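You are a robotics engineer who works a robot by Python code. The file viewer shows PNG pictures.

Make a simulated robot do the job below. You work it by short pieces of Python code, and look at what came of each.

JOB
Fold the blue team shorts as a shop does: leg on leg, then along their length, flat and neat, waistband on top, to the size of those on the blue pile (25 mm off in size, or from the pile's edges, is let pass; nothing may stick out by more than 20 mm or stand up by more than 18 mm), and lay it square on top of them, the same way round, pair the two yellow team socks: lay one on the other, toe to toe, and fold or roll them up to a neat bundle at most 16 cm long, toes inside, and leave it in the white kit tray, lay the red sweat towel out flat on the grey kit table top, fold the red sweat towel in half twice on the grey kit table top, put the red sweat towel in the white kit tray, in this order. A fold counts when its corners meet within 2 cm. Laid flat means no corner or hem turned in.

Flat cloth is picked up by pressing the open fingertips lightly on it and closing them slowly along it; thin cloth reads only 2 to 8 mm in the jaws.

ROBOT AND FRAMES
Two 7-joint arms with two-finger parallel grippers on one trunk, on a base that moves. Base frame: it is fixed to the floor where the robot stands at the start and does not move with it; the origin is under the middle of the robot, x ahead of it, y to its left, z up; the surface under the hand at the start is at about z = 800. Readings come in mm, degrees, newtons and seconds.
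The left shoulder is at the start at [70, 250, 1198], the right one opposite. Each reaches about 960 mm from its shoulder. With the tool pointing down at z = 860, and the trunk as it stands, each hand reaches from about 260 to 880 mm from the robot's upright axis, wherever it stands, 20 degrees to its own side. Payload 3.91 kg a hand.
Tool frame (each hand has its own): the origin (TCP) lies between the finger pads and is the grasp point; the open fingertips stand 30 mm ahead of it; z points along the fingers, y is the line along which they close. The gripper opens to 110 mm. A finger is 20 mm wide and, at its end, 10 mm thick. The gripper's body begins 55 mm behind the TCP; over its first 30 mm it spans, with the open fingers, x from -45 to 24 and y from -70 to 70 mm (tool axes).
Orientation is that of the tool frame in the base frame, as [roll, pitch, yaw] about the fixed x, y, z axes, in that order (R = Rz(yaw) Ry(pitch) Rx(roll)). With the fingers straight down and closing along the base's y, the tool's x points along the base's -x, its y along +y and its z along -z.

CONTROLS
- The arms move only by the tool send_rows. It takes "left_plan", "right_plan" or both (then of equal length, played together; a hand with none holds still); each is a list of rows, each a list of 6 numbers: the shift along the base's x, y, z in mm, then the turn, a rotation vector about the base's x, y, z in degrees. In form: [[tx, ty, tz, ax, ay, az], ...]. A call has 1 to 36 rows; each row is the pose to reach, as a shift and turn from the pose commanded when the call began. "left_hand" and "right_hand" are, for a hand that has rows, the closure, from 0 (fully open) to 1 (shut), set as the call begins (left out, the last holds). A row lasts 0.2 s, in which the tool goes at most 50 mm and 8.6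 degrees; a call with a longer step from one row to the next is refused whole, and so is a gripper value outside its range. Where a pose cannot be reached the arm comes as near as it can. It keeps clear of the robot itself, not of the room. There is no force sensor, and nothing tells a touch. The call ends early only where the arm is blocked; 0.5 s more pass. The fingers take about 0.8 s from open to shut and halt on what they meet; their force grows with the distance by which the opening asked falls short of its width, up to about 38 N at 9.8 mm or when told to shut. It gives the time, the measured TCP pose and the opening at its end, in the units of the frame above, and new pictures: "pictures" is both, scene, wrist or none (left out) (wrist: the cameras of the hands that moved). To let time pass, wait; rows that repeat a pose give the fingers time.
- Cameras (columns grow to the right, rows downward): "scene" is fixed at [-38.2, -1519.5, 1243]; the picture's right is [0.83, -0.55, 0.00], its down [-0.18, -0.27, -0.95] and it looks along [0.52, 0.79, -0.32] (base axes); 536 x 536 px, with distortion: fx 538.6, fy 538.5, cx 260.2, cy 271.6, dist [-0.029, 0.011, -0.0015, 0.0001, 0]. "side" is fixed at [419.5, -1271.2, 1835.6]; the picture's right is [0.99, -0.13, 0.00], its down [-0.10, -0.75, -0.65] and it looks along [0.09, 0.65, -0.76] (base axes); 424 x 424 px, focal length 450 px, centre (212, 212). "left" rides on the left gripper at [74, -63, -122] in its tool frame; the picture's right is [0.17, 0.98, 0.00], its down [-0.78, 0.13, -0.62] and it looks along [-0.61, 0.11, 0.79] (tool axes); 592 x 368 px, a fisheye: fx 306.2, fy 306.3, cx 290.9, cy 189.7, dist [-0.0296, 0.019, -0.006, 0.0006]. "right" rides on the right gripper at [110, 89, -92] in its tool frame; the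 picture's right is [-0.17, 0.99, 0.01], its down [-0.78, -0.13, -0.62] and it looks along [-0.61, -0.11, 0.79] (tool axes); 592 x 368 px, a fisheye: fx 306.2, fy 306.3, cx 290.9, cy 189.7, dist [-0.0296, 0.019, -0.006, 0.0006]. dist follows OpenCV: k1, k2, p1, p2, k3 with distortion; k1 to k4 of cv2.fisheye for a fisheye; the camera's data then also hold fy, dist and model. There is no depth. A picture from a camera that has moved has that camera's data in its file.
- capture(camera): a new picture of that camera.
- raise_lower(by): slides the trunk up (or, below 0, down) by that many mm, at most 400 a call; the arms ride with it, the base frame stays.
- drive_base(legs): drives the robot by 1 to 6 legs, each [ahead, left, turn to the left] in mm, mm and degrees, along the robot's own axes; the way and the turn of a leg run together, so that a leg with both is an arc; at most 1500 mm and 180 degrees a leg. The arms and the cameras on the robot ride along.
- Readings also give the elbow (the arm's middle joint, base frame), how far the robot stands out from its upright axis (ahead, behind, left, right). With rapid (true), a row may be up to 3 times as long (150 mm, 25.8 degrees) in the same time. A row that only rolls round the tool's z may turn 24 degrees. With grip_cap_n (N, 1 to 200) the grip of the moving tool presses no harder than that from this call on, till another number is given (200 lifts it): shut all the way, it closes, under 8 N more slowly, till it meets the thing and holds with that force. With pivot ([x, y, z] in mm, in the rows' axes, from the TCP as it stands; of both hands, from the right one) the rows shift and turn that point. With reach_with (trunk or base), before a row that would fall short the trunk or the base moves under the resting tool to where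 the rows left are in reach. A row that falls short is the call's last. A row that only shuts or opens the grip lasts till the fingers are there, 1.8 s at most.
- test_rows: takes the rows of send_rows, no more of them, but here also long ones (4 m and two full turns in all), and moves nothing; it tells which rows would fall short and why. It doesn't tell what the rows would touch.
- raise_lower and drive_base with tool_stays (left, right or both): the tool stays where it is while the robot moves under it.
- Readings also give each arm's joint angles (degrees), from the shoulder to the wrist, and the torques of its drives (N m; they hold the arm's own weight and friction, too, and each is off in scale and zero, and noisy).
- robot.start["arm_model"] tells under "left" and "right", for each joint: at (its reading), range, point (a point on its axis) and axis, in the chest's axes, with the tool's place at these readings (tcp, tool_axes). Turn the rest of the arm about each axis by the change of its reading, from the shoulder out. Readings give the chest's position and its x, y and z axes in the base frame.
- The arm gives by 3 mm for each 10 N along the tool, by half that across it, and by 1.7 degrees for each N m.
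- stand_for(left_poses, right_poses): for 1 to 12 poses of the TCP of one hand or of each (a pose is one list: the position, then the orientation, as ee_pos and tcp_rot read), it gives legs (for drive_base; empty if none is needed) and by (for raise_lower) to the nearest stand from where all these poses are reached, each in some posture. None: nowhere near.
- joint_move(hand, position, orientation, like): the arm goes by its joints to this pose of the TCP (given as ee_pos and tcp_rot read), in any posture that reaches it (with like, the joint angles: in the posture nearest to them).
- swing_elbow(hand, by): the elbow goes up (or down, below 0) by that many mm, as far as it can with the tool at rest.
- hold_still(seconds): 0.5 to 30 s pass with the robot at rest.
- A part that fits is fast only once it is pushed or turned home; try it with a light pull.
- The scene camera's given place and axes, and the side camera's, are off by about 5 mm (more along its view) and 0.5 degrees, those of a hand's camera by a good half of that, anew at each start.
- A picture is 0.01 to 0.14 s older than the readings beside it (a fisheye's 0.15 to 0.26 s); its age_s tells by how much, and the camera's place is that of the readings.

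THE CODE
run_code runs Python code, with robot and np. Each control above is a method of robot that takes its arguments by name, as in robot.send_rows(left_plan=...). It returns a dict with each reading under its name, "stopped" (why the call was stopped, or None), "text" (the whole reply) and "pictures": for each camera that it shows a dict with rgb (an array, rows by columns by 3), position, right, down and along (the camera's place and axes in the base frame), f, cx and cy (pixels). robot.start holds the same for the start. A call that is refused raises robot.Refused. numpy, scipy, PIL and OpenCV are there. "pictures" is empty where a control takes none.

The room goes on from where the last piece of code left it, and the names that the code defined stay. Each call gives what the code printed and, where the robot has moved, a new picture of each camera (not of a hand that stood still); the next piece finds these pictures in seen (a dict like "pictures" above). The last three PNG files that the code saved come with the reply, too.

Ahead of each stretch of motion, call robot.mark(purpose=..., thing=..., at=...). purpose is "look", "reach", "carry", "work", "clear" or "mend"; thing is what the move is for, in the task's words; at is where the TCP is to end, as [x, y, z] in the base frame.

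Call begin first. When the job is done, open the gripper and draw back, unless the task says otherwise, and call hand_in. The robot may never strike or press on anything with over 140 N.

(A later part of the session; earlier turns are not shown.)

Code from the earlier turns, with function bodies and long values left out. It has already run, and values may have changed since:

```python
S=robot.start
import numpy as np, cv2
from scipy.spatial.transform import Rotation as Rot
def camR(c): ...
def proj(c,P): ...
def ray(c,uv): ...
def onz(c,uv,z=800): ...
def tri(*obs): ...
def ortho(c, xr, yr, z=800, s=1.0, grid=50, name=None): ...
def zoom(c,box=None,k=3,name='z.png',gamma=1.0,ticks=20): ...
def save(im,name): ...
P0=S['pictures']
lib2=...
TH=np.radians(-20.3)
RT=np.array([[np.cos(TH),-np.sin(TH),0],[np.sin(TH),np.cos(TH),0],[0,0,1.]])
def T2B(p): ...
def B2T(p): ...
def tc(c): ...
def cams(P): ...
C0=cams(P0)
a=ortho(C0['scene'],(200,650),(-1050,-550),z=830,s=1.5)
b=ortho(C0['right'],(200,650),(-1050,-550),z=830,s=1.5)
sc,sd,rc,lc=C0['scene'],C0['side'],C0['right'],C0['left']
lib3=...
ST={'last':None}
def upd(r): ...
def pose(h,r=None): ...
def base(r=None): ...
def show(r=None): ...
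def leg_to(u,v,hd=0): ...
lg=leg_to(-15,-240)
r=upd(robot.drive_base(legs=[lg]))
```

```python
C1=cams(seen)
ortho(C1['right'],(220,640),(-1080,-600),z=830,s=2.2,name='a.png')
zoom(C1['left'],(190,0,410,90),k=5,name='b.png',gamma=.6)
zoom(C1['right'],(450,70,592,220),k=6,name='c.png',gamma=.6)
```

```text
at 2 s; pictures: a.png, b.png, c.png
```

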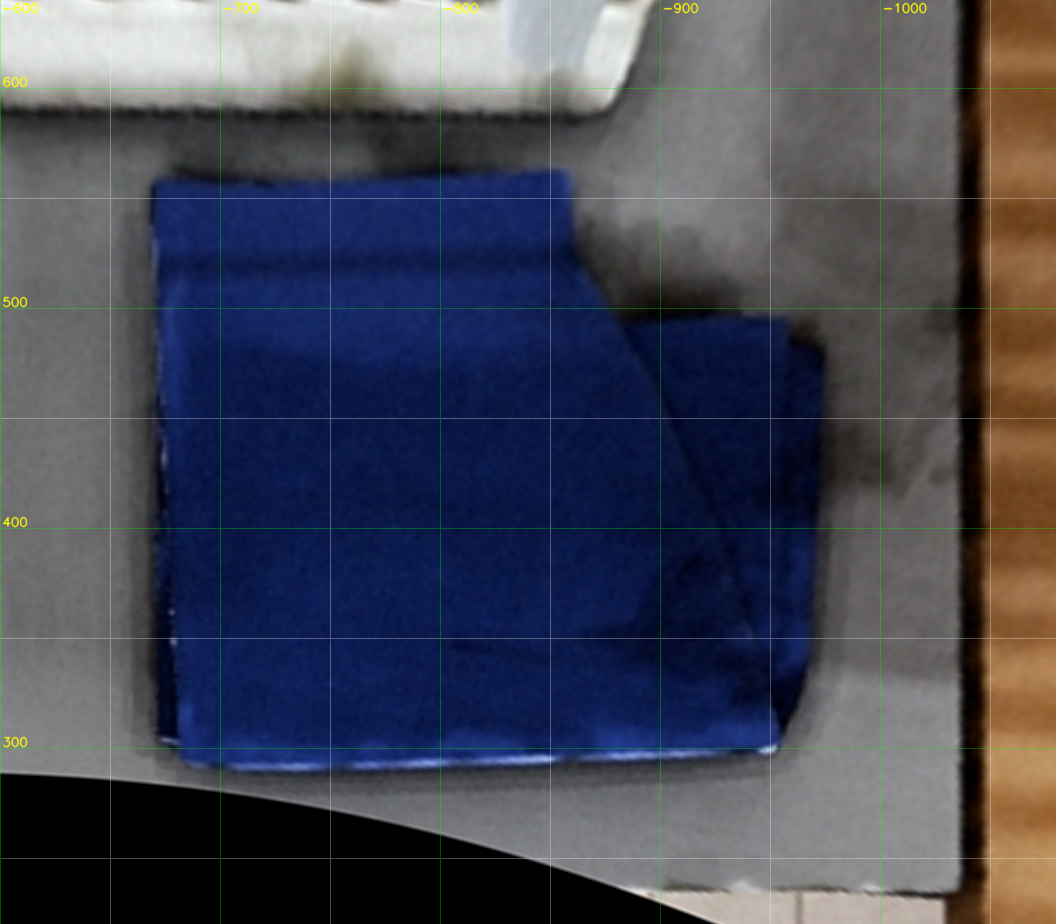

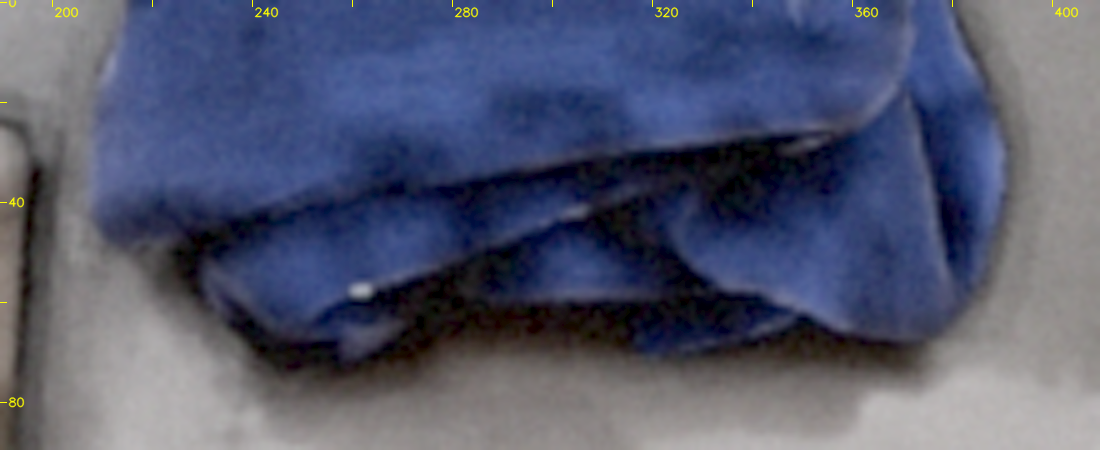

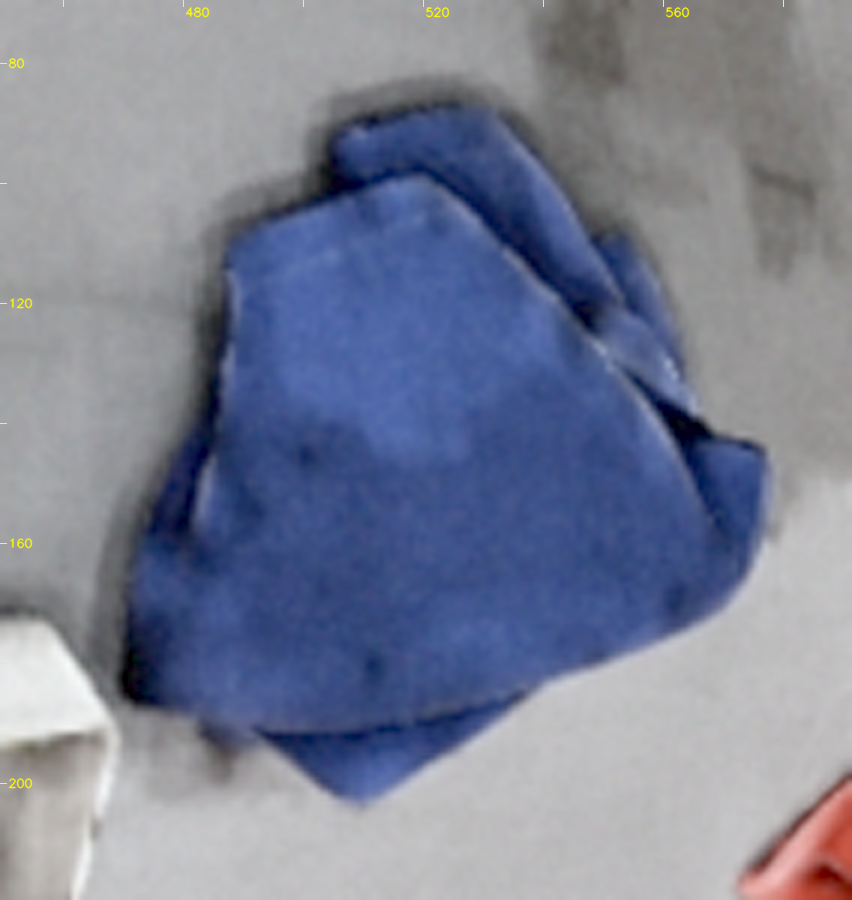

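```python
lib4='''
from scipy.interpolate import CubicSpline, PchipInterpolator
from scipy.spatial.transform import Slerp
CMD={}
def sync(hs=('left','right')):
    for h in hs: CMD[h]=pose(h)
R0=np.diag([-1.,1,-1])
def Rz(a): return Rot.from_euler('z',a,degrees=True).as_matrix()
def Ry(a): return Rot.from_euler('y',a,degrees=True).as_matrix()
def Rx(a): return Rot.from_euler('x',a,degrees=True).as_matrix()
def ori(yaw=0,fwd=0,side=0):
    # yaw about vertical; fwd: fingers lean to the hand's ahead (away from its camera); side: fingers lean to the hand's left (+tool y)
    return Rz(yaw)@Ry(-fwd)@Rx(side)@R0
def tip2tcp(p,R,d=30): return np.asarray(p,float)-d*R[:,2]
def dense(h,wps,smooth=True):
    ps=[CMD[h][0]]+[np.asarray(w[0],float) for w in wps]; Rs=[CMD[h][1]]
    for w in wps: Rs.append(Rs[-1] if w[1] is None else w[1])
    return np.array(ps),Rot.from_matrix(np.array(Rs))
def plan(W,v=35,w=6.5,n=None,ease=True,smooth=True):
    # W: {hand:[(p,R),...]} equal numbers of waypoints. v,w: peak mm, deg per row
    D={h:dense(h,W[h]) for h in W}; K=len(next(iter(W.values())))
    seg=np.zeros(K)
    for h,(ps,Rs) in D.items():
        d=np.linalg.norm(np.diff(ps,axis=0),axis=1)/v; a=np.degrees((Rs[1:]*Rs[:-1].inv()).magnitude())/w
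        seg=np.maximum(seg,np.maximum(d,a))
    seg=np.maximum(seg,1e-3); s=np.r_[0,np.cumsum(seg)]
    ss=np.linspace(0,s[-1],600); F={}; cost=np.zeros(599)
    for h,(ps,Rs) in D.items():
        fp=PchipInterpolator(s,ps) if (smooth and K>1) else (lambda t,ps=ps: np.stack([np.interp(t,s,ps[:,i]) for i in range(3)],-1))
        fr=Slerp(s,Rs); F[h]=(fp,fr); P=fp(ss); Q=fr(ss)
        cost=np.maximum(cost,np.maximum(np.linalg.norm(np.diff(P,axis=0),axis=1)/v,np.degrees((Q[1:]*Q[:-1].inv()).magnitude())/w))
    c=np.r_[0,np.cumsum(cost+1e-9)]; L=c[-1]
    if n is None: n=max(1,int(np.ceil(L+(1.5 if (ease and L>2) else 0))))
    sp=np.ones(n)
    if ease and n>=4: sp[0]=sp[-1]=.45; 
    if ease and n>=6: sp[1]=sp[-2]=.8
    t=np.clip(np.interp(np.cumsum(sp)/sp.sum()*L,c,ss),0,s[-1])
    return {h:list(zip(F[h][0](t),F[h][1](t).as_matrix())) for h in F}
def rows_of(h,seq):
    p0,Rr=CMD[h]
    return [np.r_[T2B(p-p0),np.degrees(T2B(Rot.from_matrix(R@Rr.T).as_rotvec()))].round(3).tolist() for p,R in seq]
def test(PL):
    n=len(next(iter(PL.values()))); idx=np.unique(np.linspace(0,n-1,min(n,36)).round().astype(int))
    r=robot.test_rows(**{h+'_plan':rows_of(h,[PL[h][i] for i in idx]) for h in PL}); print(n,'rows:',r['text'][:900]); return r
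def run(PL,grip=None,**kw):
    n=len(next(iter(PL.values()))); i=0; k=int(np.ceil(n/36)); m=int(np.ceil(n/k))
    while i<n:
        a={h+'_plan':rows_of(h,PL[h][i:i+m]) for h in PL}
        if i==0 and grip:
            for h in grip: a[h+'_hand']=float(np.clip(1-grip[h]/110.,0,1))
        r=upd(robot.send_rows(**a,**kw))
        if r['stopped']:
            print('STOPPED',r['stopped']); print(r['text'][:600]); sync(tuple(PL)); return r
        for h in PL: CMD[h]=PL[h][min(i+m,n)-1]
        i+=m
    for h in PL:
        e=pose(h)[0]-CMD[h][0]
        if np.linalg.norm(e)>5: print('OFF',h,e); print(r['text'][:400])
    return r
def go(W,grip=None,v=35,w=6.5,n=None,ease=True,smooth=True,**kw):
    return run(plan(W,v,w,n,ease,smooth),grip,**kw)
def grip(g,n=1,**kw): return run({h:[CMD[h]]*n for h in g},g,**kw)
def mark(purpose,thing,at): robot.mark(purpose=purpose,thing=thing,at=[float(round(x,1)) for x in T2B(at)])
def err(h): return pose(h)[0]-CMD[h][0]
def cap(*names): return {n:tc(robot.capture(camera=n)['pictures'][n]) for n in (names or ('scene','side','left','right'))}
# kinematics
AM=robot.start['arm_model']
def chest(r=None):
    r=r or ST['last']; return B2T(r['chest position']),RT.T@np.array(r['chest axes']).T
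def fk(h,q,ch=None):
    m=AM[h]; R=np.eye(3); t=np.zeros(3); pts=[]; axs=[]
    for i in range(7):
        a=np.array(m['axis'][i]); a=a/np.linalg.norm(a); p=np.array(m['point'][i])
        pts.append(R@p+t); axs.append(R@a)
        Ri=Rot.from_rotvec(a*np.radians(q[i]-m['at'][i])).as_matrix()
        t=R@(p-Ri@p)+t; R=R@Ri
    P=R@np.array(m['tcp'])+t; Q=R@np.array(m['tool_axes']).T
    cp,cR=ch or chest()
    return cR@P+cp,cR@Q,np.array(pts)@cR.T+cp,np.array(axs)@cR.T
def ik(h,p,R,q0=None,ch=None,it=150):
    rg=np.array(AM[h]['range']); q=np.array(ST['last'][h+'_joint angles'] if q0 is None else q0,float); mid=rg.mean(1); hw=(rg[:,1]-rg[:,0])/2
    for k in range(it):
        P,Q,pts,axs=fk(h,q,ch); e=np.r_[(p-P)/300,Rot.from_matrix(R@Q.T).as_rotvec()]
        J=np.vstack([np.cross(axs,P-pts).T/300,axs.T]); Jp=J.T@np.linalg.inv(J@J.T+1e-3*np.eye(6))
        g=-((q-mid)/hw)**7*(0.15 if k<it-20 else 0)
        dq=Jp@e+(np.eye(7)-Jp@J)@g; dq*=min(1,.2/max(1e-9,np.abs(dq).max()))
        q=np.clip(q+np.degrees(dq),rg[:,0],rg[:,1])
    P,Q,pts,axs=fk(h,q,ch)
    return q,np.linalg.norm(p-P),np.degrees(Rot.from_matrix(R@Q.T).magnitude()),pts
'''
open('lib.py','a').write(lib4); exec(lib4)
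sync()
for h in ('left','right'):
    P,Q,pts,_=fk(h,ST['last'][h+'_joint angles']); print(P,pose(h)[0]); print(pts)
PL=plan({'left':[((430,-250,1060),ori(0))]})
test(PL)
```

```text
[ 607.9 -263.9 1164.9] [ 612.1 -266.5 1162.2]
[[  57.   -70.4 1198.2]
 [  57.3    5.2 1198. ]
 [ 176.4   19.9 1195.6]
 [ 456.6   36.1 1198.9]
 [ 517.8  -55.3 1247.1]
 [ 608.1 -263.9 1354.9]
 [ 608.1 -264.  1299.9]]
[ 365.  -824.6 1163.5] [ 369.1 -826.6 1160.8]
[[  55.6 -419.2 1198.9]
 [  55.3 -494.8 1199.2]
 [  45.1 -614.3 1194.7]
 [  39.  -894.8 1192.9]
 [ 146.5 -885.3 1245.9]
 [ 365.3 -823.8 1353.5]
 [ 365.3 -824.  1298.5]]
8 rows: every row is in reach
at 2 s; pictures: scene, side
```

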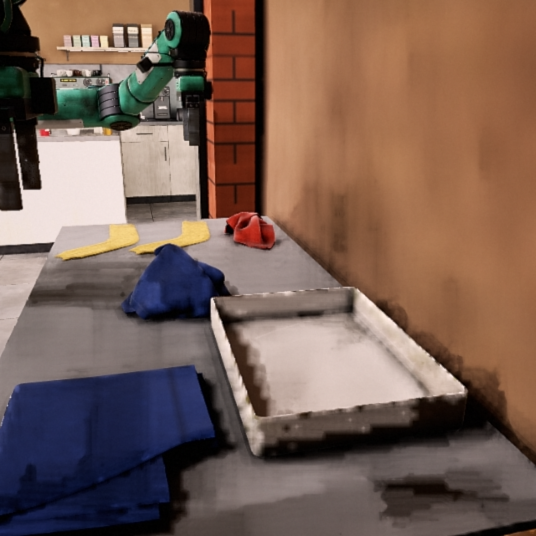

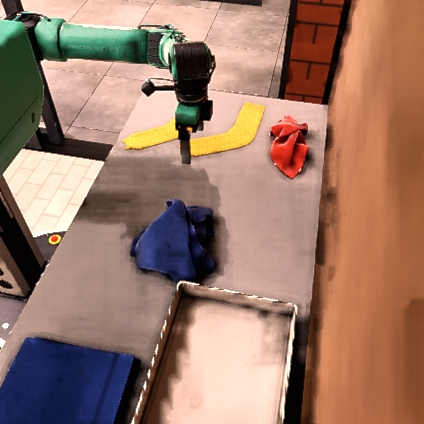

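```python
mark('reach','blue team shorts',(450,-200,1010))
go({'left':[((450,-200,1010),ori(0))],'right':[((450,-490,1020),ori(15))]},v=45); show()
```

```text
t 5.0 stopped None base [ -16.8 -248.9    0. ] chest z 1198.5
  left p [ 448.6 -201.7 1010.8] z [-0.0, 0.0, -1.0] y [-0.0, 1.0, 0.0] w 110.0 q [87.0, 27.0, -86.0, 117.0, 89.0, -94.0, 90.0] elb [421.0, 167.0, 1180.0]
  right p [ 448.5 -492.6 1020.1] z [-0.0, 0.0, -1.0] y [-0.26, 0.97, 0.0] w 110.0 q [-51.0, 132.0, 45.0, 125.0, 104.0, -65.0, 49.0] elb [277.0, -788.0, 1362.0]
at 5 s; pictures: scene, right, left, side
```

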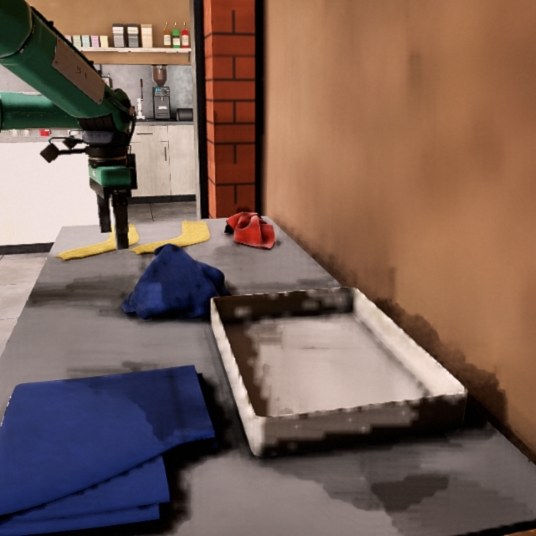

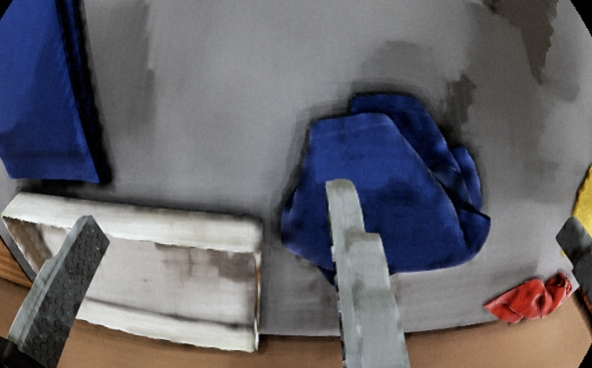

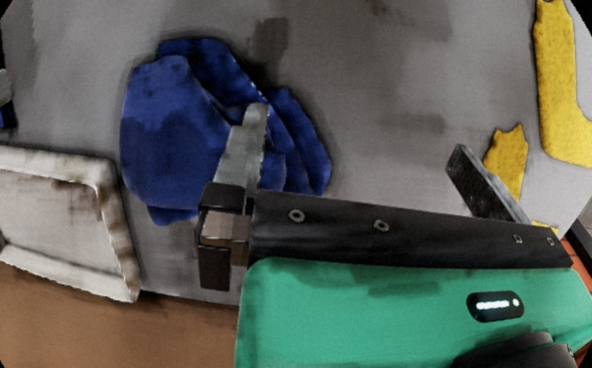

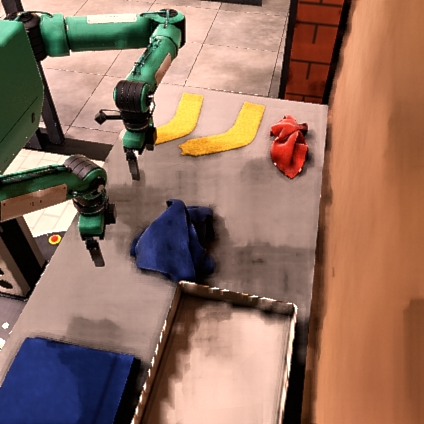

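```python
def capavg(n,k=6):
    cs=[tc(robot.capture(camera=n)['pictures'][n]) for i in range(k)]
    c=dict(cs[-1]); c['rgb']=np.mean([x['rgb'].astype(float) for x in cs],0).round().astype(np.uint8); return c
C2={n:capavg(n) for n in ('left','right','scene','side')}
zoom(C2['right'],(270,80,500,290),k=4.5,name='a.png',gamma=.55)
zoom(C2['left'],(110,25,345,235),k=4.5,name='b.png',gamma=.55)
```

```text
at 5 s; pictures: a.png, b.png
```

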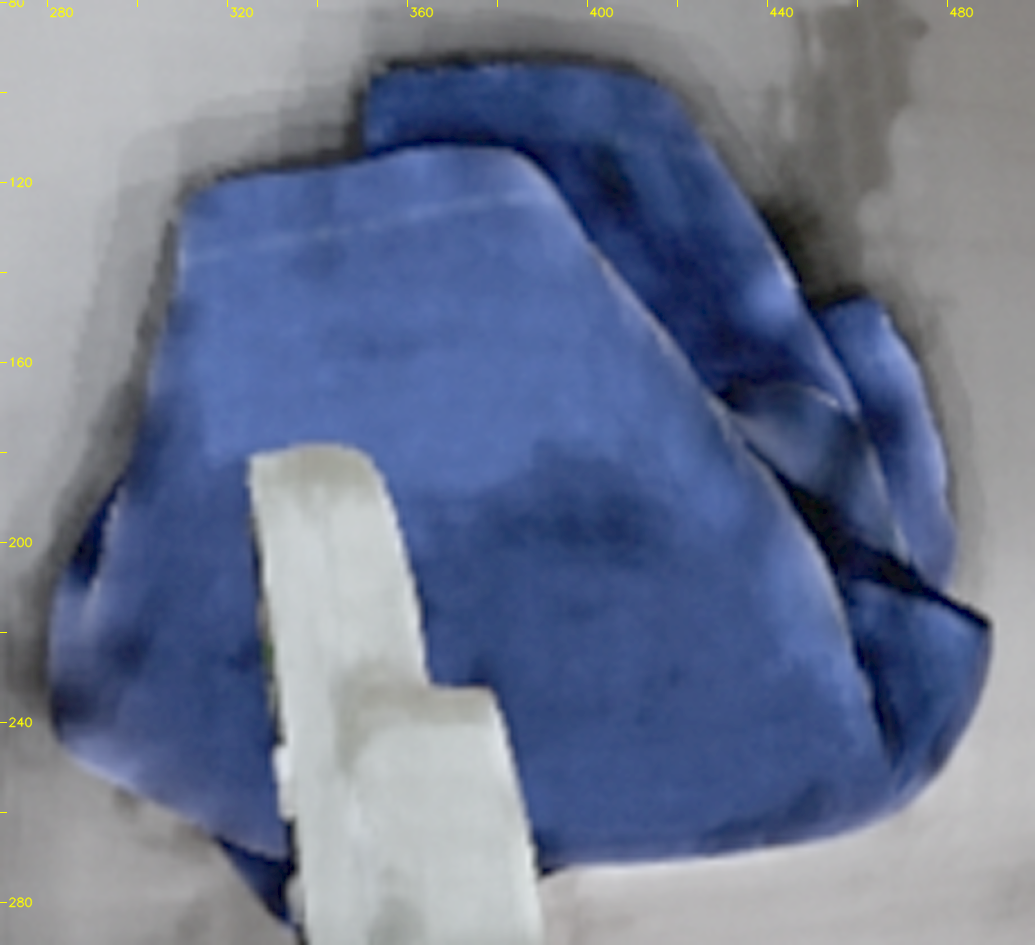

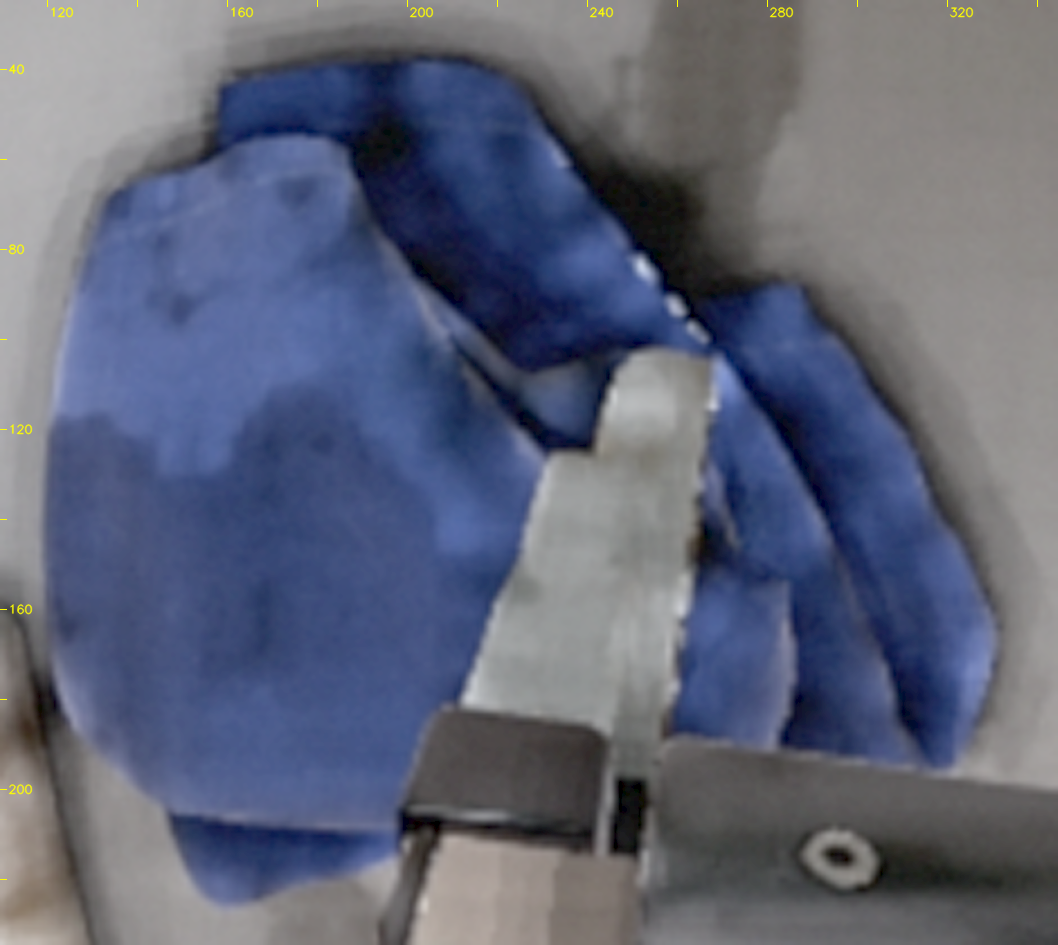

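```python
R2,L2=C2['right'],C2['left']
for n,o in dict(A=[(R2,(311,123)),(L2,(134,68))],B=[(R2,(385,114)),(L2,(185,56))],C=[(R2,(352,96)),(L2,(158,44))],D=[(R2,(418,100)),(L2,(222,44))],
  E=[(R2,(464,146)),(L2,(286,88))],F=[(R2,(490,219)),(L2,(284,155)),(C0['right'],(376,81)),(C1['right'],(577,144))],
  G=[(C0['right'],(258,147)),(C1['right'],(510,203)),(L2,(160,226))],H=[(C0['right'],(219,118)),(C1['right'],(471,185)),(R2,(282,243))],
  I=[(C0['right'],(322,142)),(C1['left'],(318,69))],J=[(C0['right'],(378,137)),(C1['left'],(376,67))]).items(): print(n,tri(*o))
def enh(c,box,k,name=None,clip=3):
    im=zoom(c,box,k,None,ticks=0); g=im[...,2].astype(np.float32)*.6+im[...,1]*.4
    g=np.log(g+8); g=cv2.GaussianBlur(g,(0,0),k*.5); hp=g-cv2.GaussianBlur(g,(0,0),k*6)
    out=np.clip(128+hp*300,0,255).astype(np.uint8); out=np.dstack([out]*3)
    if name: save(out,name)
    return out
enh(R2,(270,80,500,290),4,'a.png'); enh(C0['right'],(200,0,420,160),4.5,'b.png'); enh(C1['left'],(190,0,410,90),5,'c.png')
```

```text
A (array([ 486.2, -427.4,  795.4]), [3.6, 3.6])
B (array([ 463. , -356.3,  808.8]), [2.2, 2.2])
C (array([ 451.6, -391.8,  802. ]), [1.6, 1.6])
D (array([ 447.6, -318.3,  795.7]), [1.1, 1.1])
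E (array([ 490.7, -240.5,  797.7]), [2.8, 2.8])
F (array([ 520.4, -240.7,  892.7]), [3.7, 5.1, 5.2, 1.7])
G (array([ 651. , -373.4,  878.4]), [3.9, 0.8, 3.3])
H (array([ 637. , -446. ,  826.1]), [1.2, 2.2, 2.1])
I (array([ 663.2, -268.5,  804.3]), [6.3, 6.3])
J (array([ 640.6, -172.4,  791.6]), [5.2, 5.2])
at 5 s; pictures: a.png, b.png, c.png
```

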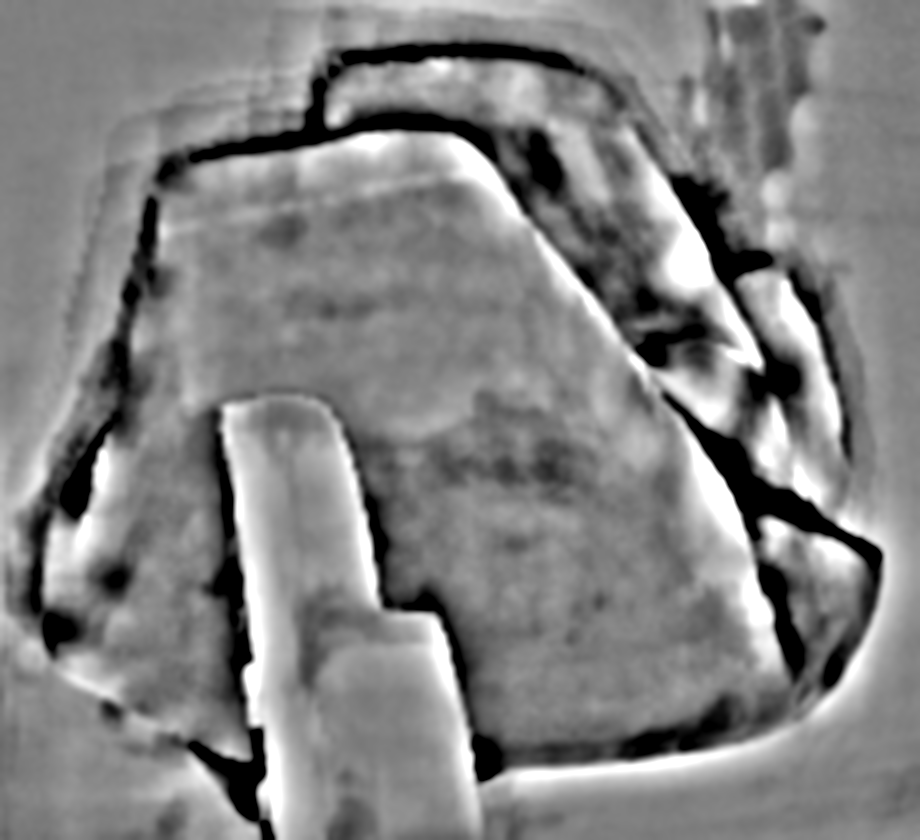

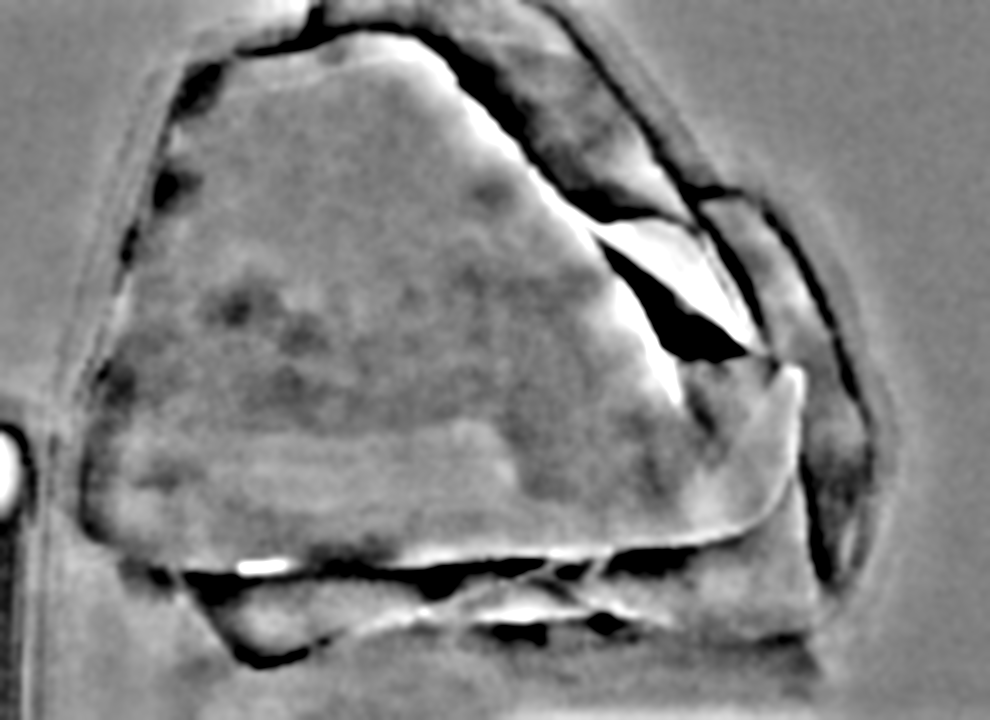

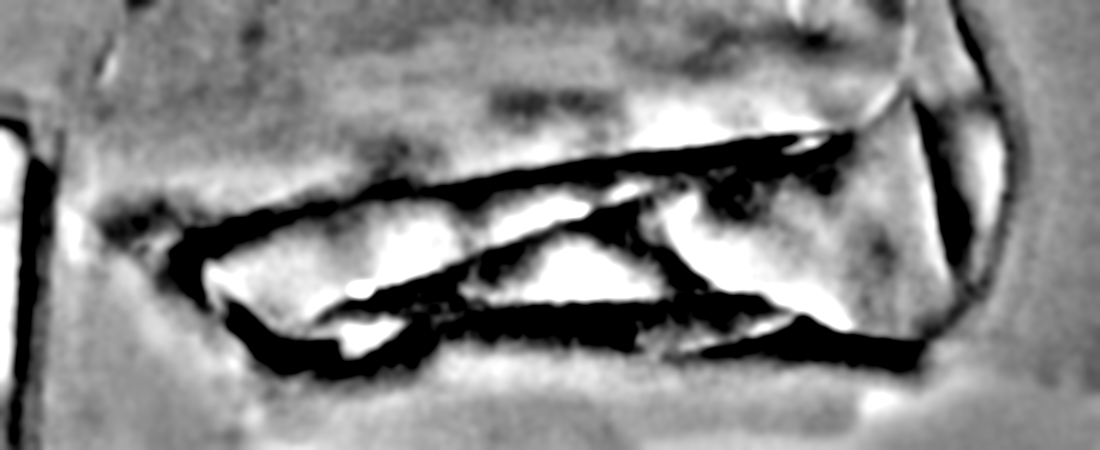

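```python
gA=np.array([499,-413,0.])
mark('reach','blue team shorts',(499,-413,832))
go({'right':[((495,-420,930),ori(17)),((499,-413,868),ori(17))]},grip={'right':56}); show()
def drawpts(c,pts,box=None,k=3,name='a.png',gamma=.6):
    im=zoom(c,box,k,None,gamma); x0,y0=(box or (0,0))[:2]
    for u,v in proj(c,pts): cv2.circle(im,(int((u-x0+.5)*k),int((v-y0+.5)*k)),4,(255,0,0),-1)
    save(im,name)
def tips(h,z=None,w=None):
    p,R=pose(h); w=w or ST['last'][h+'_gripper_width']; t=p+30*R[:,2]
    P=np.array([t+a*R[:,0]*10+b*R[:,1]*w/2 for a in(-1,1) for b in(-1,1)])
    if z is not None: P[:,2]=z
    return P
c=cap('right')['right']; drawpts(c,np.vstack([tips('right'),tips('right',802)]),(60,0,460,300),2.5)
print(ST['last']['right_joint torques'],err('right'))
```

```text
OFF right [-5.4 -9.8 55.5]
time_s: 6.5
left_ee_pos: [349.7, -344.5, 1011.5]
left_tcp_rot: [179.9, 0.3, 159.8]
left_gripper_width: 110.0
left_joint angles: [87.0, 27.4, -86.0, 117.2, 88.3, -93.6, 90.0]
left_joint torques: [26.4, 1.85, 9.32, 0.08, 0.07, 0.09, -0.03]
left_elbow: [453.1, 11.0, 1181.0]
right_ee_pos: [316.2, -567.8, 923.5]
right_tcp_rot: [179.6, 0.1, 176.5]
right_gripper_width: 56.6
right_joint angles: [-66.2, 14
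t 6.5 stopped None base [ -16.8 -248.9    0. ] chest z 1198.8
  left p [ 447.5 -201.8 1011.5] z [0.01, 0.0, -1.0] y [-0.0, 1.0, 0.0] w 110.0 q [87.0, 27.0, -86.0, 117.0, 88.0, -94.0, 90.0] elb [421.0, 168.0, 1181.0]
  right p [ 493.6 -422.8  923.5] z [-0.0, 0.01, -1.0] y [-0.29, 0.96, 0.01] w 56.6 q [-66.0, 147.0, 46.0, 115.0, 97.0, -55.0, 54.0] elb [372.0, -707.0, 1324.0]
[20.42, 0.75, 6.83, -0.34, -0.07, 0.06, -0.09] [-5.4 -9.8 55.5]
at 6 s; pictures: scene, right, side, a.png
```

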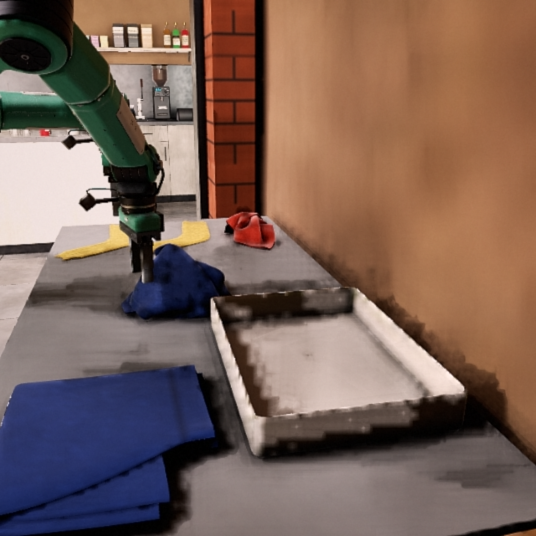

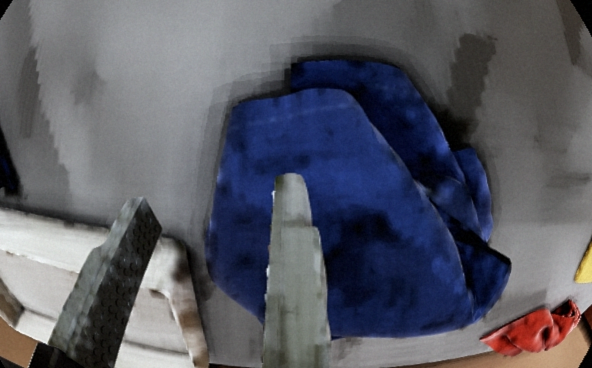

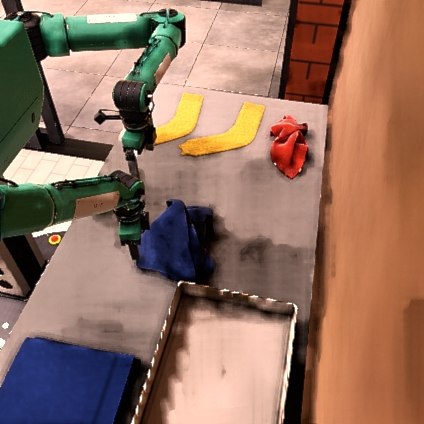

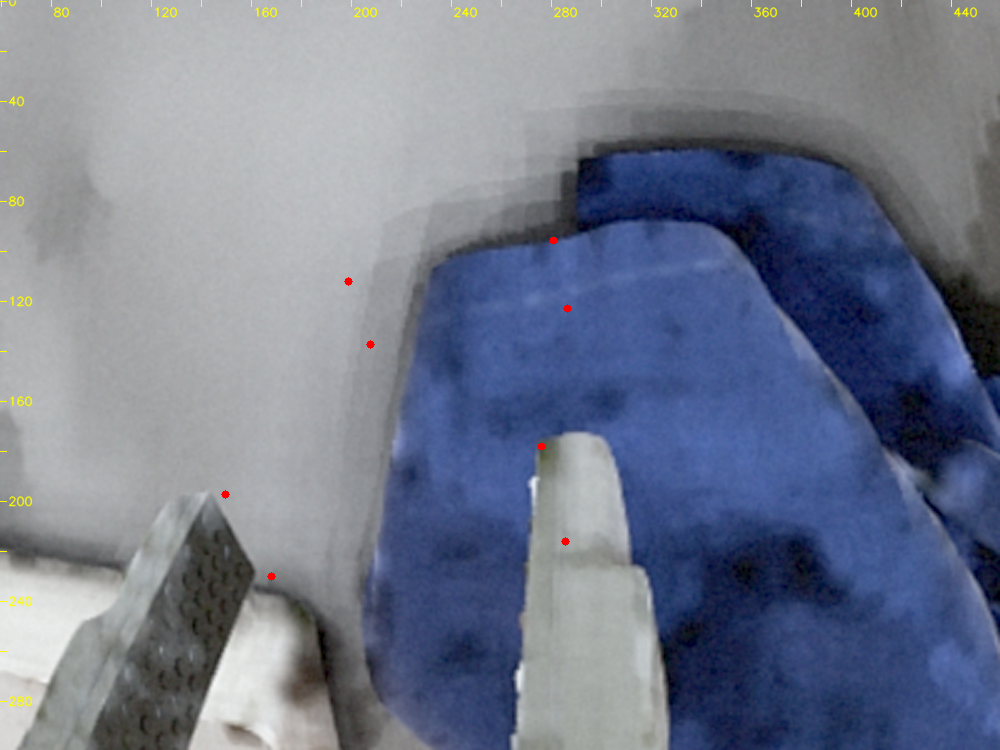

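```python
print(ST['last']['text'][-700:])
sync(['right'])
q0=np.array(ST['last']['right_joint angles'])
for tgt,Rt in [((499,-413,900),ori(17)),((450,-490,1020),ori(15))]:
  for seed in ([80,30,86,117,-89,-94,-90],[80,30,86,117,89,-94,90],[80,30,-86,117,89,94,90],[80,30,-86,117,-89,-94,90],[80,30,86,117,89,94,-90]):
    q,e,a,pts=ik('right',np.array(tgt,float),Rt,seed); print(q,round(e,1),round(a,1),pts[3])
print(AM['left']['axis'],AM['right']['axis'])
```

```text
: [179.6, 0.1, 176.5]
right_gripper_width: 56.6
right_joint angles: [-66.2, 146.6, 46.3, 114.9, 97.4, -54.9, 54.5]
right_joint torques: [20.42, 0.75, 6.83, -0.34, -0.07, 0.06, -0.09]
right_elbow: [103.9, -792.0, 1324.1]
right hand out of reach, approached as far as the arm can: row 5 (row 5: joint 1, 2 at its end (1 is at the shoulder); short by 13.0 mm and 0.0 degrees)
right joints allow a turn about the tool's z of: [110.0, -220.0]
trunk travel left (down, up): [-633.0, 307.0]
robot x, y, heading: [-102.1, -227.6, -20.3]
stands out: [560.0, 290.0, 480.0, 540.0]
chest position: [-95.1, -228.8, 1198.8]
chest axes: [[0.9366, -0.3504, -0.0038], [0.3504, 0.9366, 0.0006], [0.0034, -0.0019, 1.0]]
[  24.   -23.    10.7  112.9  -42.5 -115.   -43.7] 89.9 16.5 [ 224.1 -343.5  869.6]
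[ 79.   42.4 -93.5 112.   78.3 -82.9  53.3] 0.0 0.0 [ 357.1 -751.7 1139.7]
[ 24.1 -23.   10.7 112.9 137.5 115.  136.3] 90.0 16.5 [ 224.2 -343.6  869.6]
[ 80.5  42.3 -95.3 112.   79.  -81.8  53.6] 0.0 0.0 [ 358.7 -751.3 1146.7]
[126.7 -23.  147.  118.6  78.1  37.9 110.2] 183.4 23.3 [ 364.6 -349.9 1408.2]
[  46.3  -23.    27.3  127.5  -81.5 -115.   -81.2] 175.2 31.6 [ 336.8 -348.8  955.3]
[ 97.2  57.2 -96.6 124.5  92.9 -87.3  51.7] 0.0 0.0 [ 285.7 -821.7 1226.7]
[ 46.4 -23.   27.3 127.5  98.5 115.   98.8] 175.2 31.5 [ 336.9 -348.8  955.4]
[ 97.8  57.2 -97.3 124.5  93.  -86.9  51.7] 0.0 0.0 [ 285.6 -821.6 1228.7]
[ 46.4 -23.   27.3 127.5  98.5 115.   98.8] 175.2 31.5 [ 336.9 -348.8  955.4]
[[0.0, -1.0, 0.0021], [0.0152, 0.0021, 0.9999], [-0.9924, -0.1221, 0.0154], [0.041, -0.4459, -0.8942], [-0.3591, 0.8286, -0.4296], [-0.9168, -0.3992, -0.0037], [-0.0045, 0.0011, 1.0]] [[0.0, -1.0, 0.0021], [-0.4407, 0.0019, 0.8977], [-0.0843, -0.9957, -0.0393], [-0.446, 0.0024, 0.895], [0.8683, 0.2438, 0.432], [0.268, -0.9634, 0.0051], [0.0045, -0.004, -1.0]]
at 6 s; pictures: none, as the robot has not moved
```

```python
for a_ in [(450,-520,1020),(420,-680,1050),(400,-750,1050)]:
    qa,e,a,_=ik('right',np.array(a_,float),ori(10),q0); qb,e2,a2,_=ik('right',np.array((470,-470,1000.)),ori(17),[80,42,-95,112,79,-82,54])
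    print(a_,qa,e,qb,e2)
    for t in np.linspace(0,1,7):
        P,Q,pts,_=fk('right',qa+(qb-qa)*t); print('   ',P,np.round(Q[:,2],2).tolist(),pts[3])
```

```text
(450, -520, 1020) [-44.8 131.8  36.  124.4 106.1 -61.2  47.8] 2.2737367544323206e-13 [ 95.6  52.8 -98.2 120.9  91.  -85.   50.5] 3.06111178766429e-13
    [ 450. -520. 1020.] [-0.0, 0.0, -1.0] [ 259.7 -786.4 1383.5]
    [ 437.3 -648.4 1049. ] [0.07, -0.02, -1.0] [ 143.5 -844.3 1374.9]
    [ 408.2 -701.2 1029.9] [0.09, 0.08, -0.99] [  70.  -881.6 1304.2]
    [ 406.2 -675.5  989.6] [0.08, 0.24, -0.97] [  66.7 -895.4 1212.4]
    [ 428.8 -598.7  967.9] [0.02, 0.33, -0.94] [ 130.2 -885.5 1148.8]
    [ 451.9 -515.7  975. ] [-0.04, 0.26, -0.97] [ 227.3 -853.5 1149.3]
    [ 470. -470. 1000.] [-0.0, 0.0, -1.0] [ 310.6 -803.  1222.1]
(420, -680, 1050) [-16.4 111.4  10.9 121.7 104.6 -73.9  24.5] 3.26540580689313e-13 [ 95.6  52.8 -98.2 120.9  91.  -85.   50.5] 3.06111178766429e-13
    [ 420. -680. 1050.] [-0.0, 0.0, -1.0] [ 115.  -866.3 1338. ]
    [ 400.8 -704.3 1026.4] [0.02, 0.11, -0.99] [  70.5 -887.5 1279.1]
    [ 400.9 -682.7  994.1] [0.02, 0.23, -0.97] [  68.9 -895.4 1210.8]
    [ 417.8 -627.8  972.4] [-0.0, 0.31, -0.95] [ 108.5 -889.9 1156.4]
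    [ 438.9 -559.7  969.1] [-0.04, 0.31, -0.95] [ 176.1 -871.7 1135.3]
    [ 455.6 -500.8  980.2] [-0.06, 0.21, -0.98] [ 251.1 -842.1 1157.6]
    [ 470. -470. 1000.] [-0.0, 0.0, -1.0] [ 310.6 -803.  1222.1]
(400, -750, 1050) [-22.9  86.6  31.7 118.2  91.4 -99.1  16.5] 5.684341886080802e-14 [ 95.6  52.8 -98.2 120.9  91.  -85.   50.5] 3.06111178766429e-13
    [ 400. -750. 1050.] [-0.0, 0.0, -1.0] [  64.2 -895.3 1181.1]
    [ 405.  -720.7 1014.8] [0.01, 0.12, -0.99] [  70.1 -891.  1139.6]
    [ 423.  -665.9  989.5] [0.0, 0.22, -0.97] [ 102.5 -881.6 1104.7]
    [ 443.9 -596.9  980. ] [-0.02, 0.28, -0.96] [ 155.5 -867.2 1089.8]
    [ 458.4 -530.   983. ] [-0.04, 0.27, -0.96] [ 217.6 -848.6 1103.6]
    [ 464.9 -482.9  990.7] [-0.04, 0.17, -0.98] [ 274.1 -826.9 1149.1]
    [ 470. -470. 1000.] [-0.0, 0.0, -1.0] [ 310.6 -803.  1222.1]
at 6 s; pictures: none, as the robot has not moved
```

```python
def jm(h,p,R,like=None):
    a=dict(hand=h,position=T2B(p).tolist(),orientation=Rot.from_matrix(RT@R).as_euler('xyz',degrees=True).tolist())
    if like is not None: a['like']=[float(x) for x in like]
    r=upd(robot.joint_move(**a)); CMD[h]=(np.array(p,float),R)
    if r['stopped'] or np.linalg.norm(err(h))>6: print('JM',r['stopped'],err(h)); sync([h])
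    return r
def run(PL,grip=None,**kw):
    n=len(next(iter(PL.values()))); i=0; k=int(np.ceil(n/36)); m=int(np.ceil(n/k))
    while i<n:
        a={h+'_plan':rows_of(h,PL[h][i:i+m]) for h in PL}
        if i==0 and grip:
            for h in grip: a[h+'_hand']=float(np.clip(1-grip[h]/110.,0,1))
        r=upd(robot.send_rows(**a,**kw))
        odd=[l for l in r['text'].split('\n') if any(s in l for s in ('out of reach','short','blocked','back'))]
        if r['stopped'] or odd:
            print('STOPPED',r['stopped'],odd); sync(tuple(PL)); raise RuntimeError('move fell short')
        for h in PL: CMD[h]=PL[h][min(i+m,n)-1]
        i+=m
    for h in PL:
        e=pose(h)[0]-CMD[h][0]
        if np.linalg.norm(e)>6: print('OFF',h,e)
    return r
mark('mend','right arm posture, for the blue team shorts',(490,-430,975))
go({'right':[((470,-490,1000),ori(17))]})
qb,e2,a2,_=ik('right',np.array((490,-430,975.)),ori(17),[80,42,-95,112,79,-82,54])
jm('right',(490,-430,975),ori(17),qb); show()
```

```text
t 14.1 stopped None base [ -16.8 -248.9    0. ] chest z 1198.2
  left p [ 447.8 -201.8 1011.3] z [0.0, 0.0, -1.0] y [-0.0, 1.0, 0.0] w 110.0 q [87.0, 27.0, -86.0, 117.0, 88.0, -94.0, 90.0] elb [421.0, 168.0, 1181.0]
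  right p [ 490.1 -430.3  975.3] z [-0.0, 0.0, -1.0] y [-0.29, 0.96, 0.01] w 56.6 q [90.0, 46.0, -95.0, 117.0, 88.0, -86.0, 54.0] elb [346.0, -772.0, 1196.0]
at 14 s; pictures: scene, right, side
```

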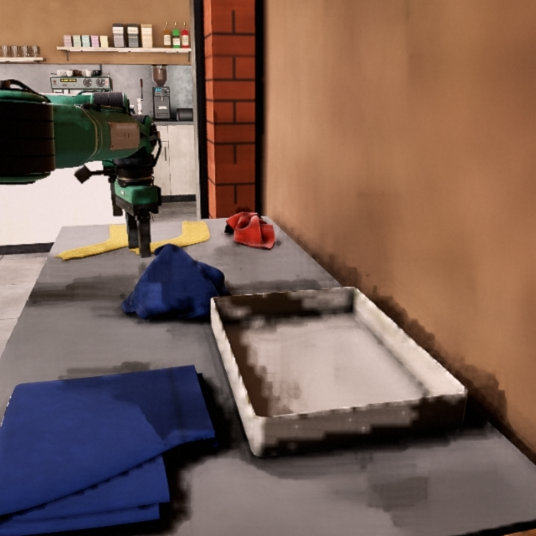

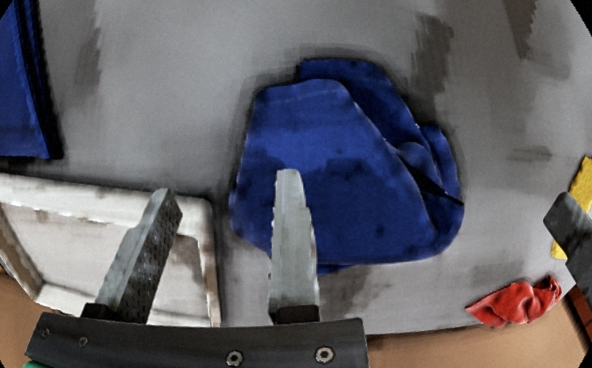

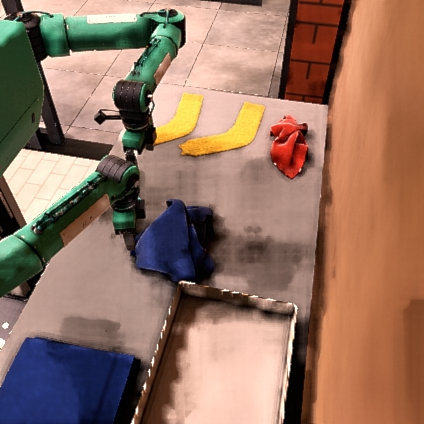

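```python
def camtool(h,c,r=None):
    p,R=pose(h,r); return R.T@(c['position']-p),np.round(camR(c)@R,3).tolist()
print(camtool('right',C0['right'],S)); print(camtool('left',C0['left'],S))
print('prev',c['position'],c['along'])
c2=cap('right','left'); 
print(camtool('right',c2['right'])); print(camtool('left',c2['left'])); print(camtool('right',tc(seen['right'])))
drawpts(c2['right'],np.vstack([tips('right'),tips('right',802)]),None,2,'a.png')
drawpts(c2['left'],np.vstack([tips('left'),tips('right')]),None,2,'b.png')
```

```text
(array([110.2,  88.4, -92.5]), [[-0.17, 0.985, 0.004], [-0.776, -0.131, -0.616], [-0.607, -0.108, 0.787]])
(array([  73.8,  -63.2, -122.5]), [[0.174, 0.985, -0.003], [-0.776, 0.135, -0.617], [-0.607, 0.11, 0.787]])
prev [ 407.8 -401.4  989. ] [ 0.6  0.1 -0.8]
(array([ 91.4,  49.1, -91.7]), [[-0.172, 0.985, -0.001], [-0.778, -0.136, -0.614], [-0.605, -0.105, 0.79]])
(array([  73.3,  -54.6, -119.1]), [[0.175, 0.985, -0.002], [-0.775, 0.136, -0.617], [-0.607, 0.11, 0.787]])
(array([ 91.4,  49.1, -91.7]), [[-0.172, 0.985, -0.001], [-0.778, -0.136, -0.614], [-0.605, -0.105, 0.79]])
at 14 s; pictures: a.png, b.png
```

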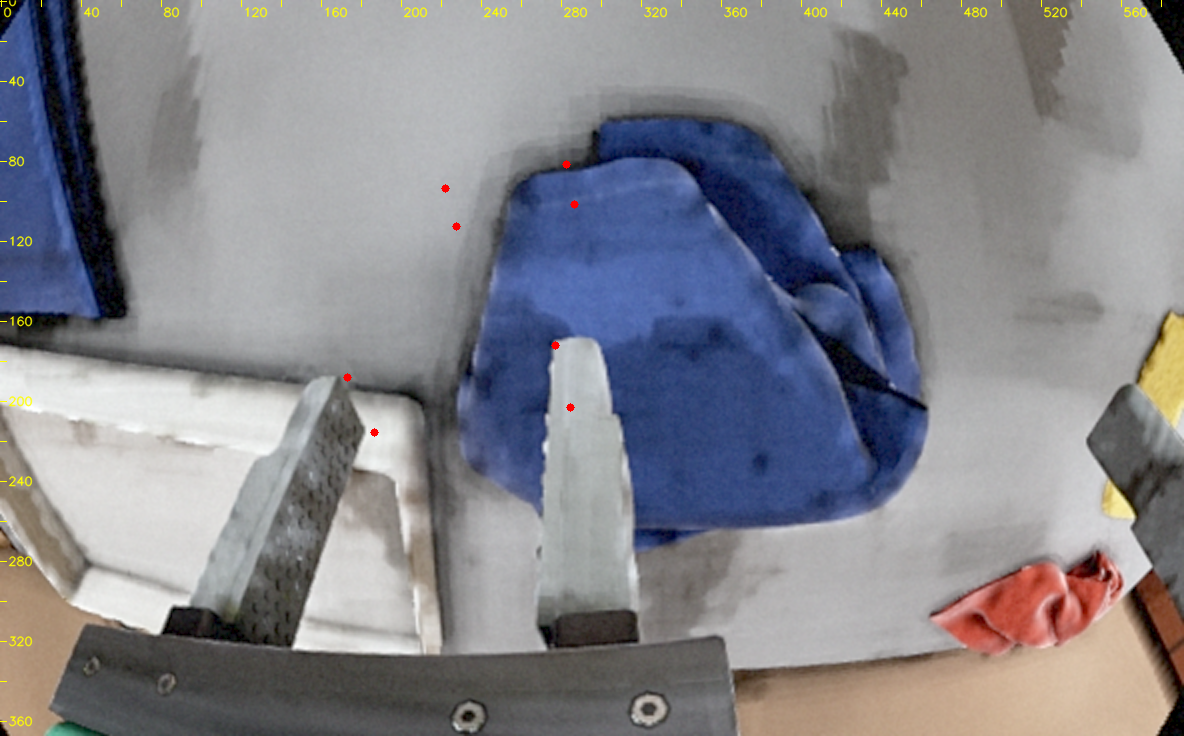

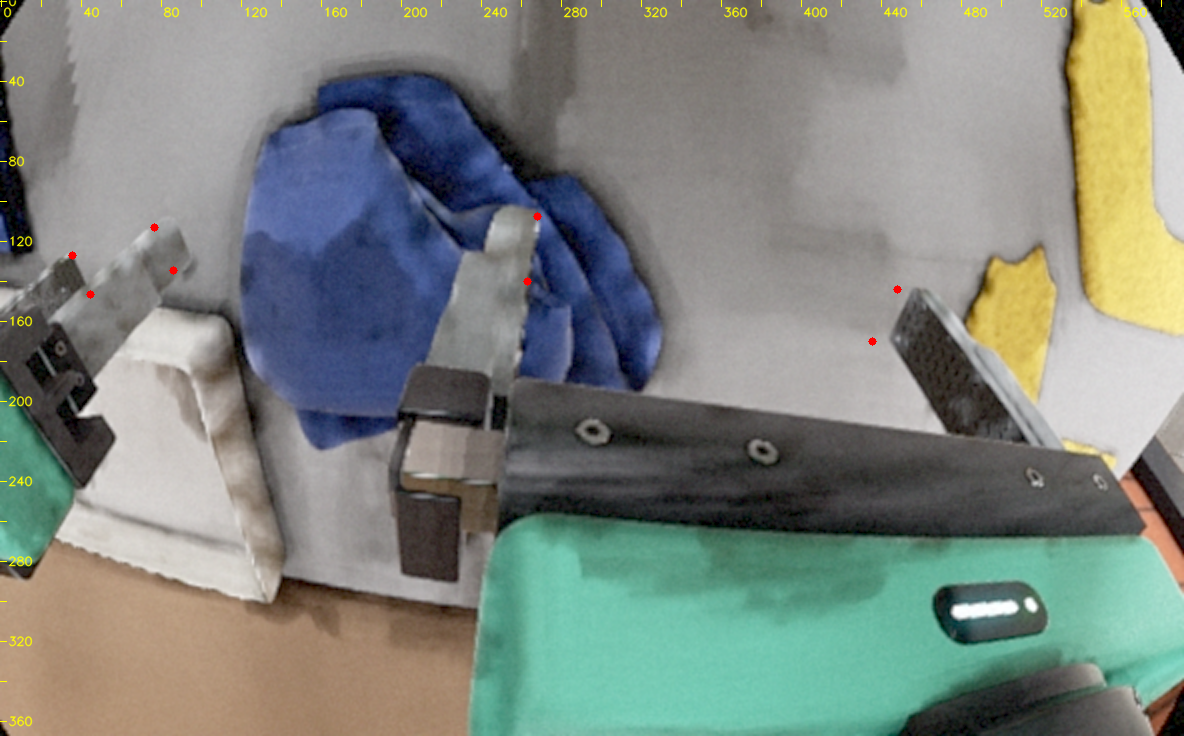

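```python
print(tri((c2['right'],(257,90)),(c,(232,105)),(R2,(311,123)),(c2['left'],(134,68))))
mark('reach','blue team shorts',(499,-413,830))
PL=plan({'right':[((499,-413,880),ori(17)),((499,-413,837),ori(17))]},v=30); test(PL); run(PL)
print(err('right'),ST['last']['right_joint torques'])
for z in (833,830):
    go({'right':[((499,-413,z),None)]}); print(z,err('right'),ST['last']['right_joint torques'])
```

```text
(array([ 486.2, -428.7,  796.5]), [1.7, 2.3, 3.1, 3.1])
7 rows: every row is in reach
[0.1 0.1 0.1] [19.08, 0.67, 7.5, 2.87, 0.01, 0.01, -0.12]
833 [0.  0.2 1.2] [18.83, 1.36, 7.04, 3.02, 0.13, -0.11, -0.11]
830 [0.3 0.3 3.3] [16.5, 0.59, 5.7, 2.08, -0.02, -0.05, -0.15]
at 17 s; pictures: scene, right, side
```

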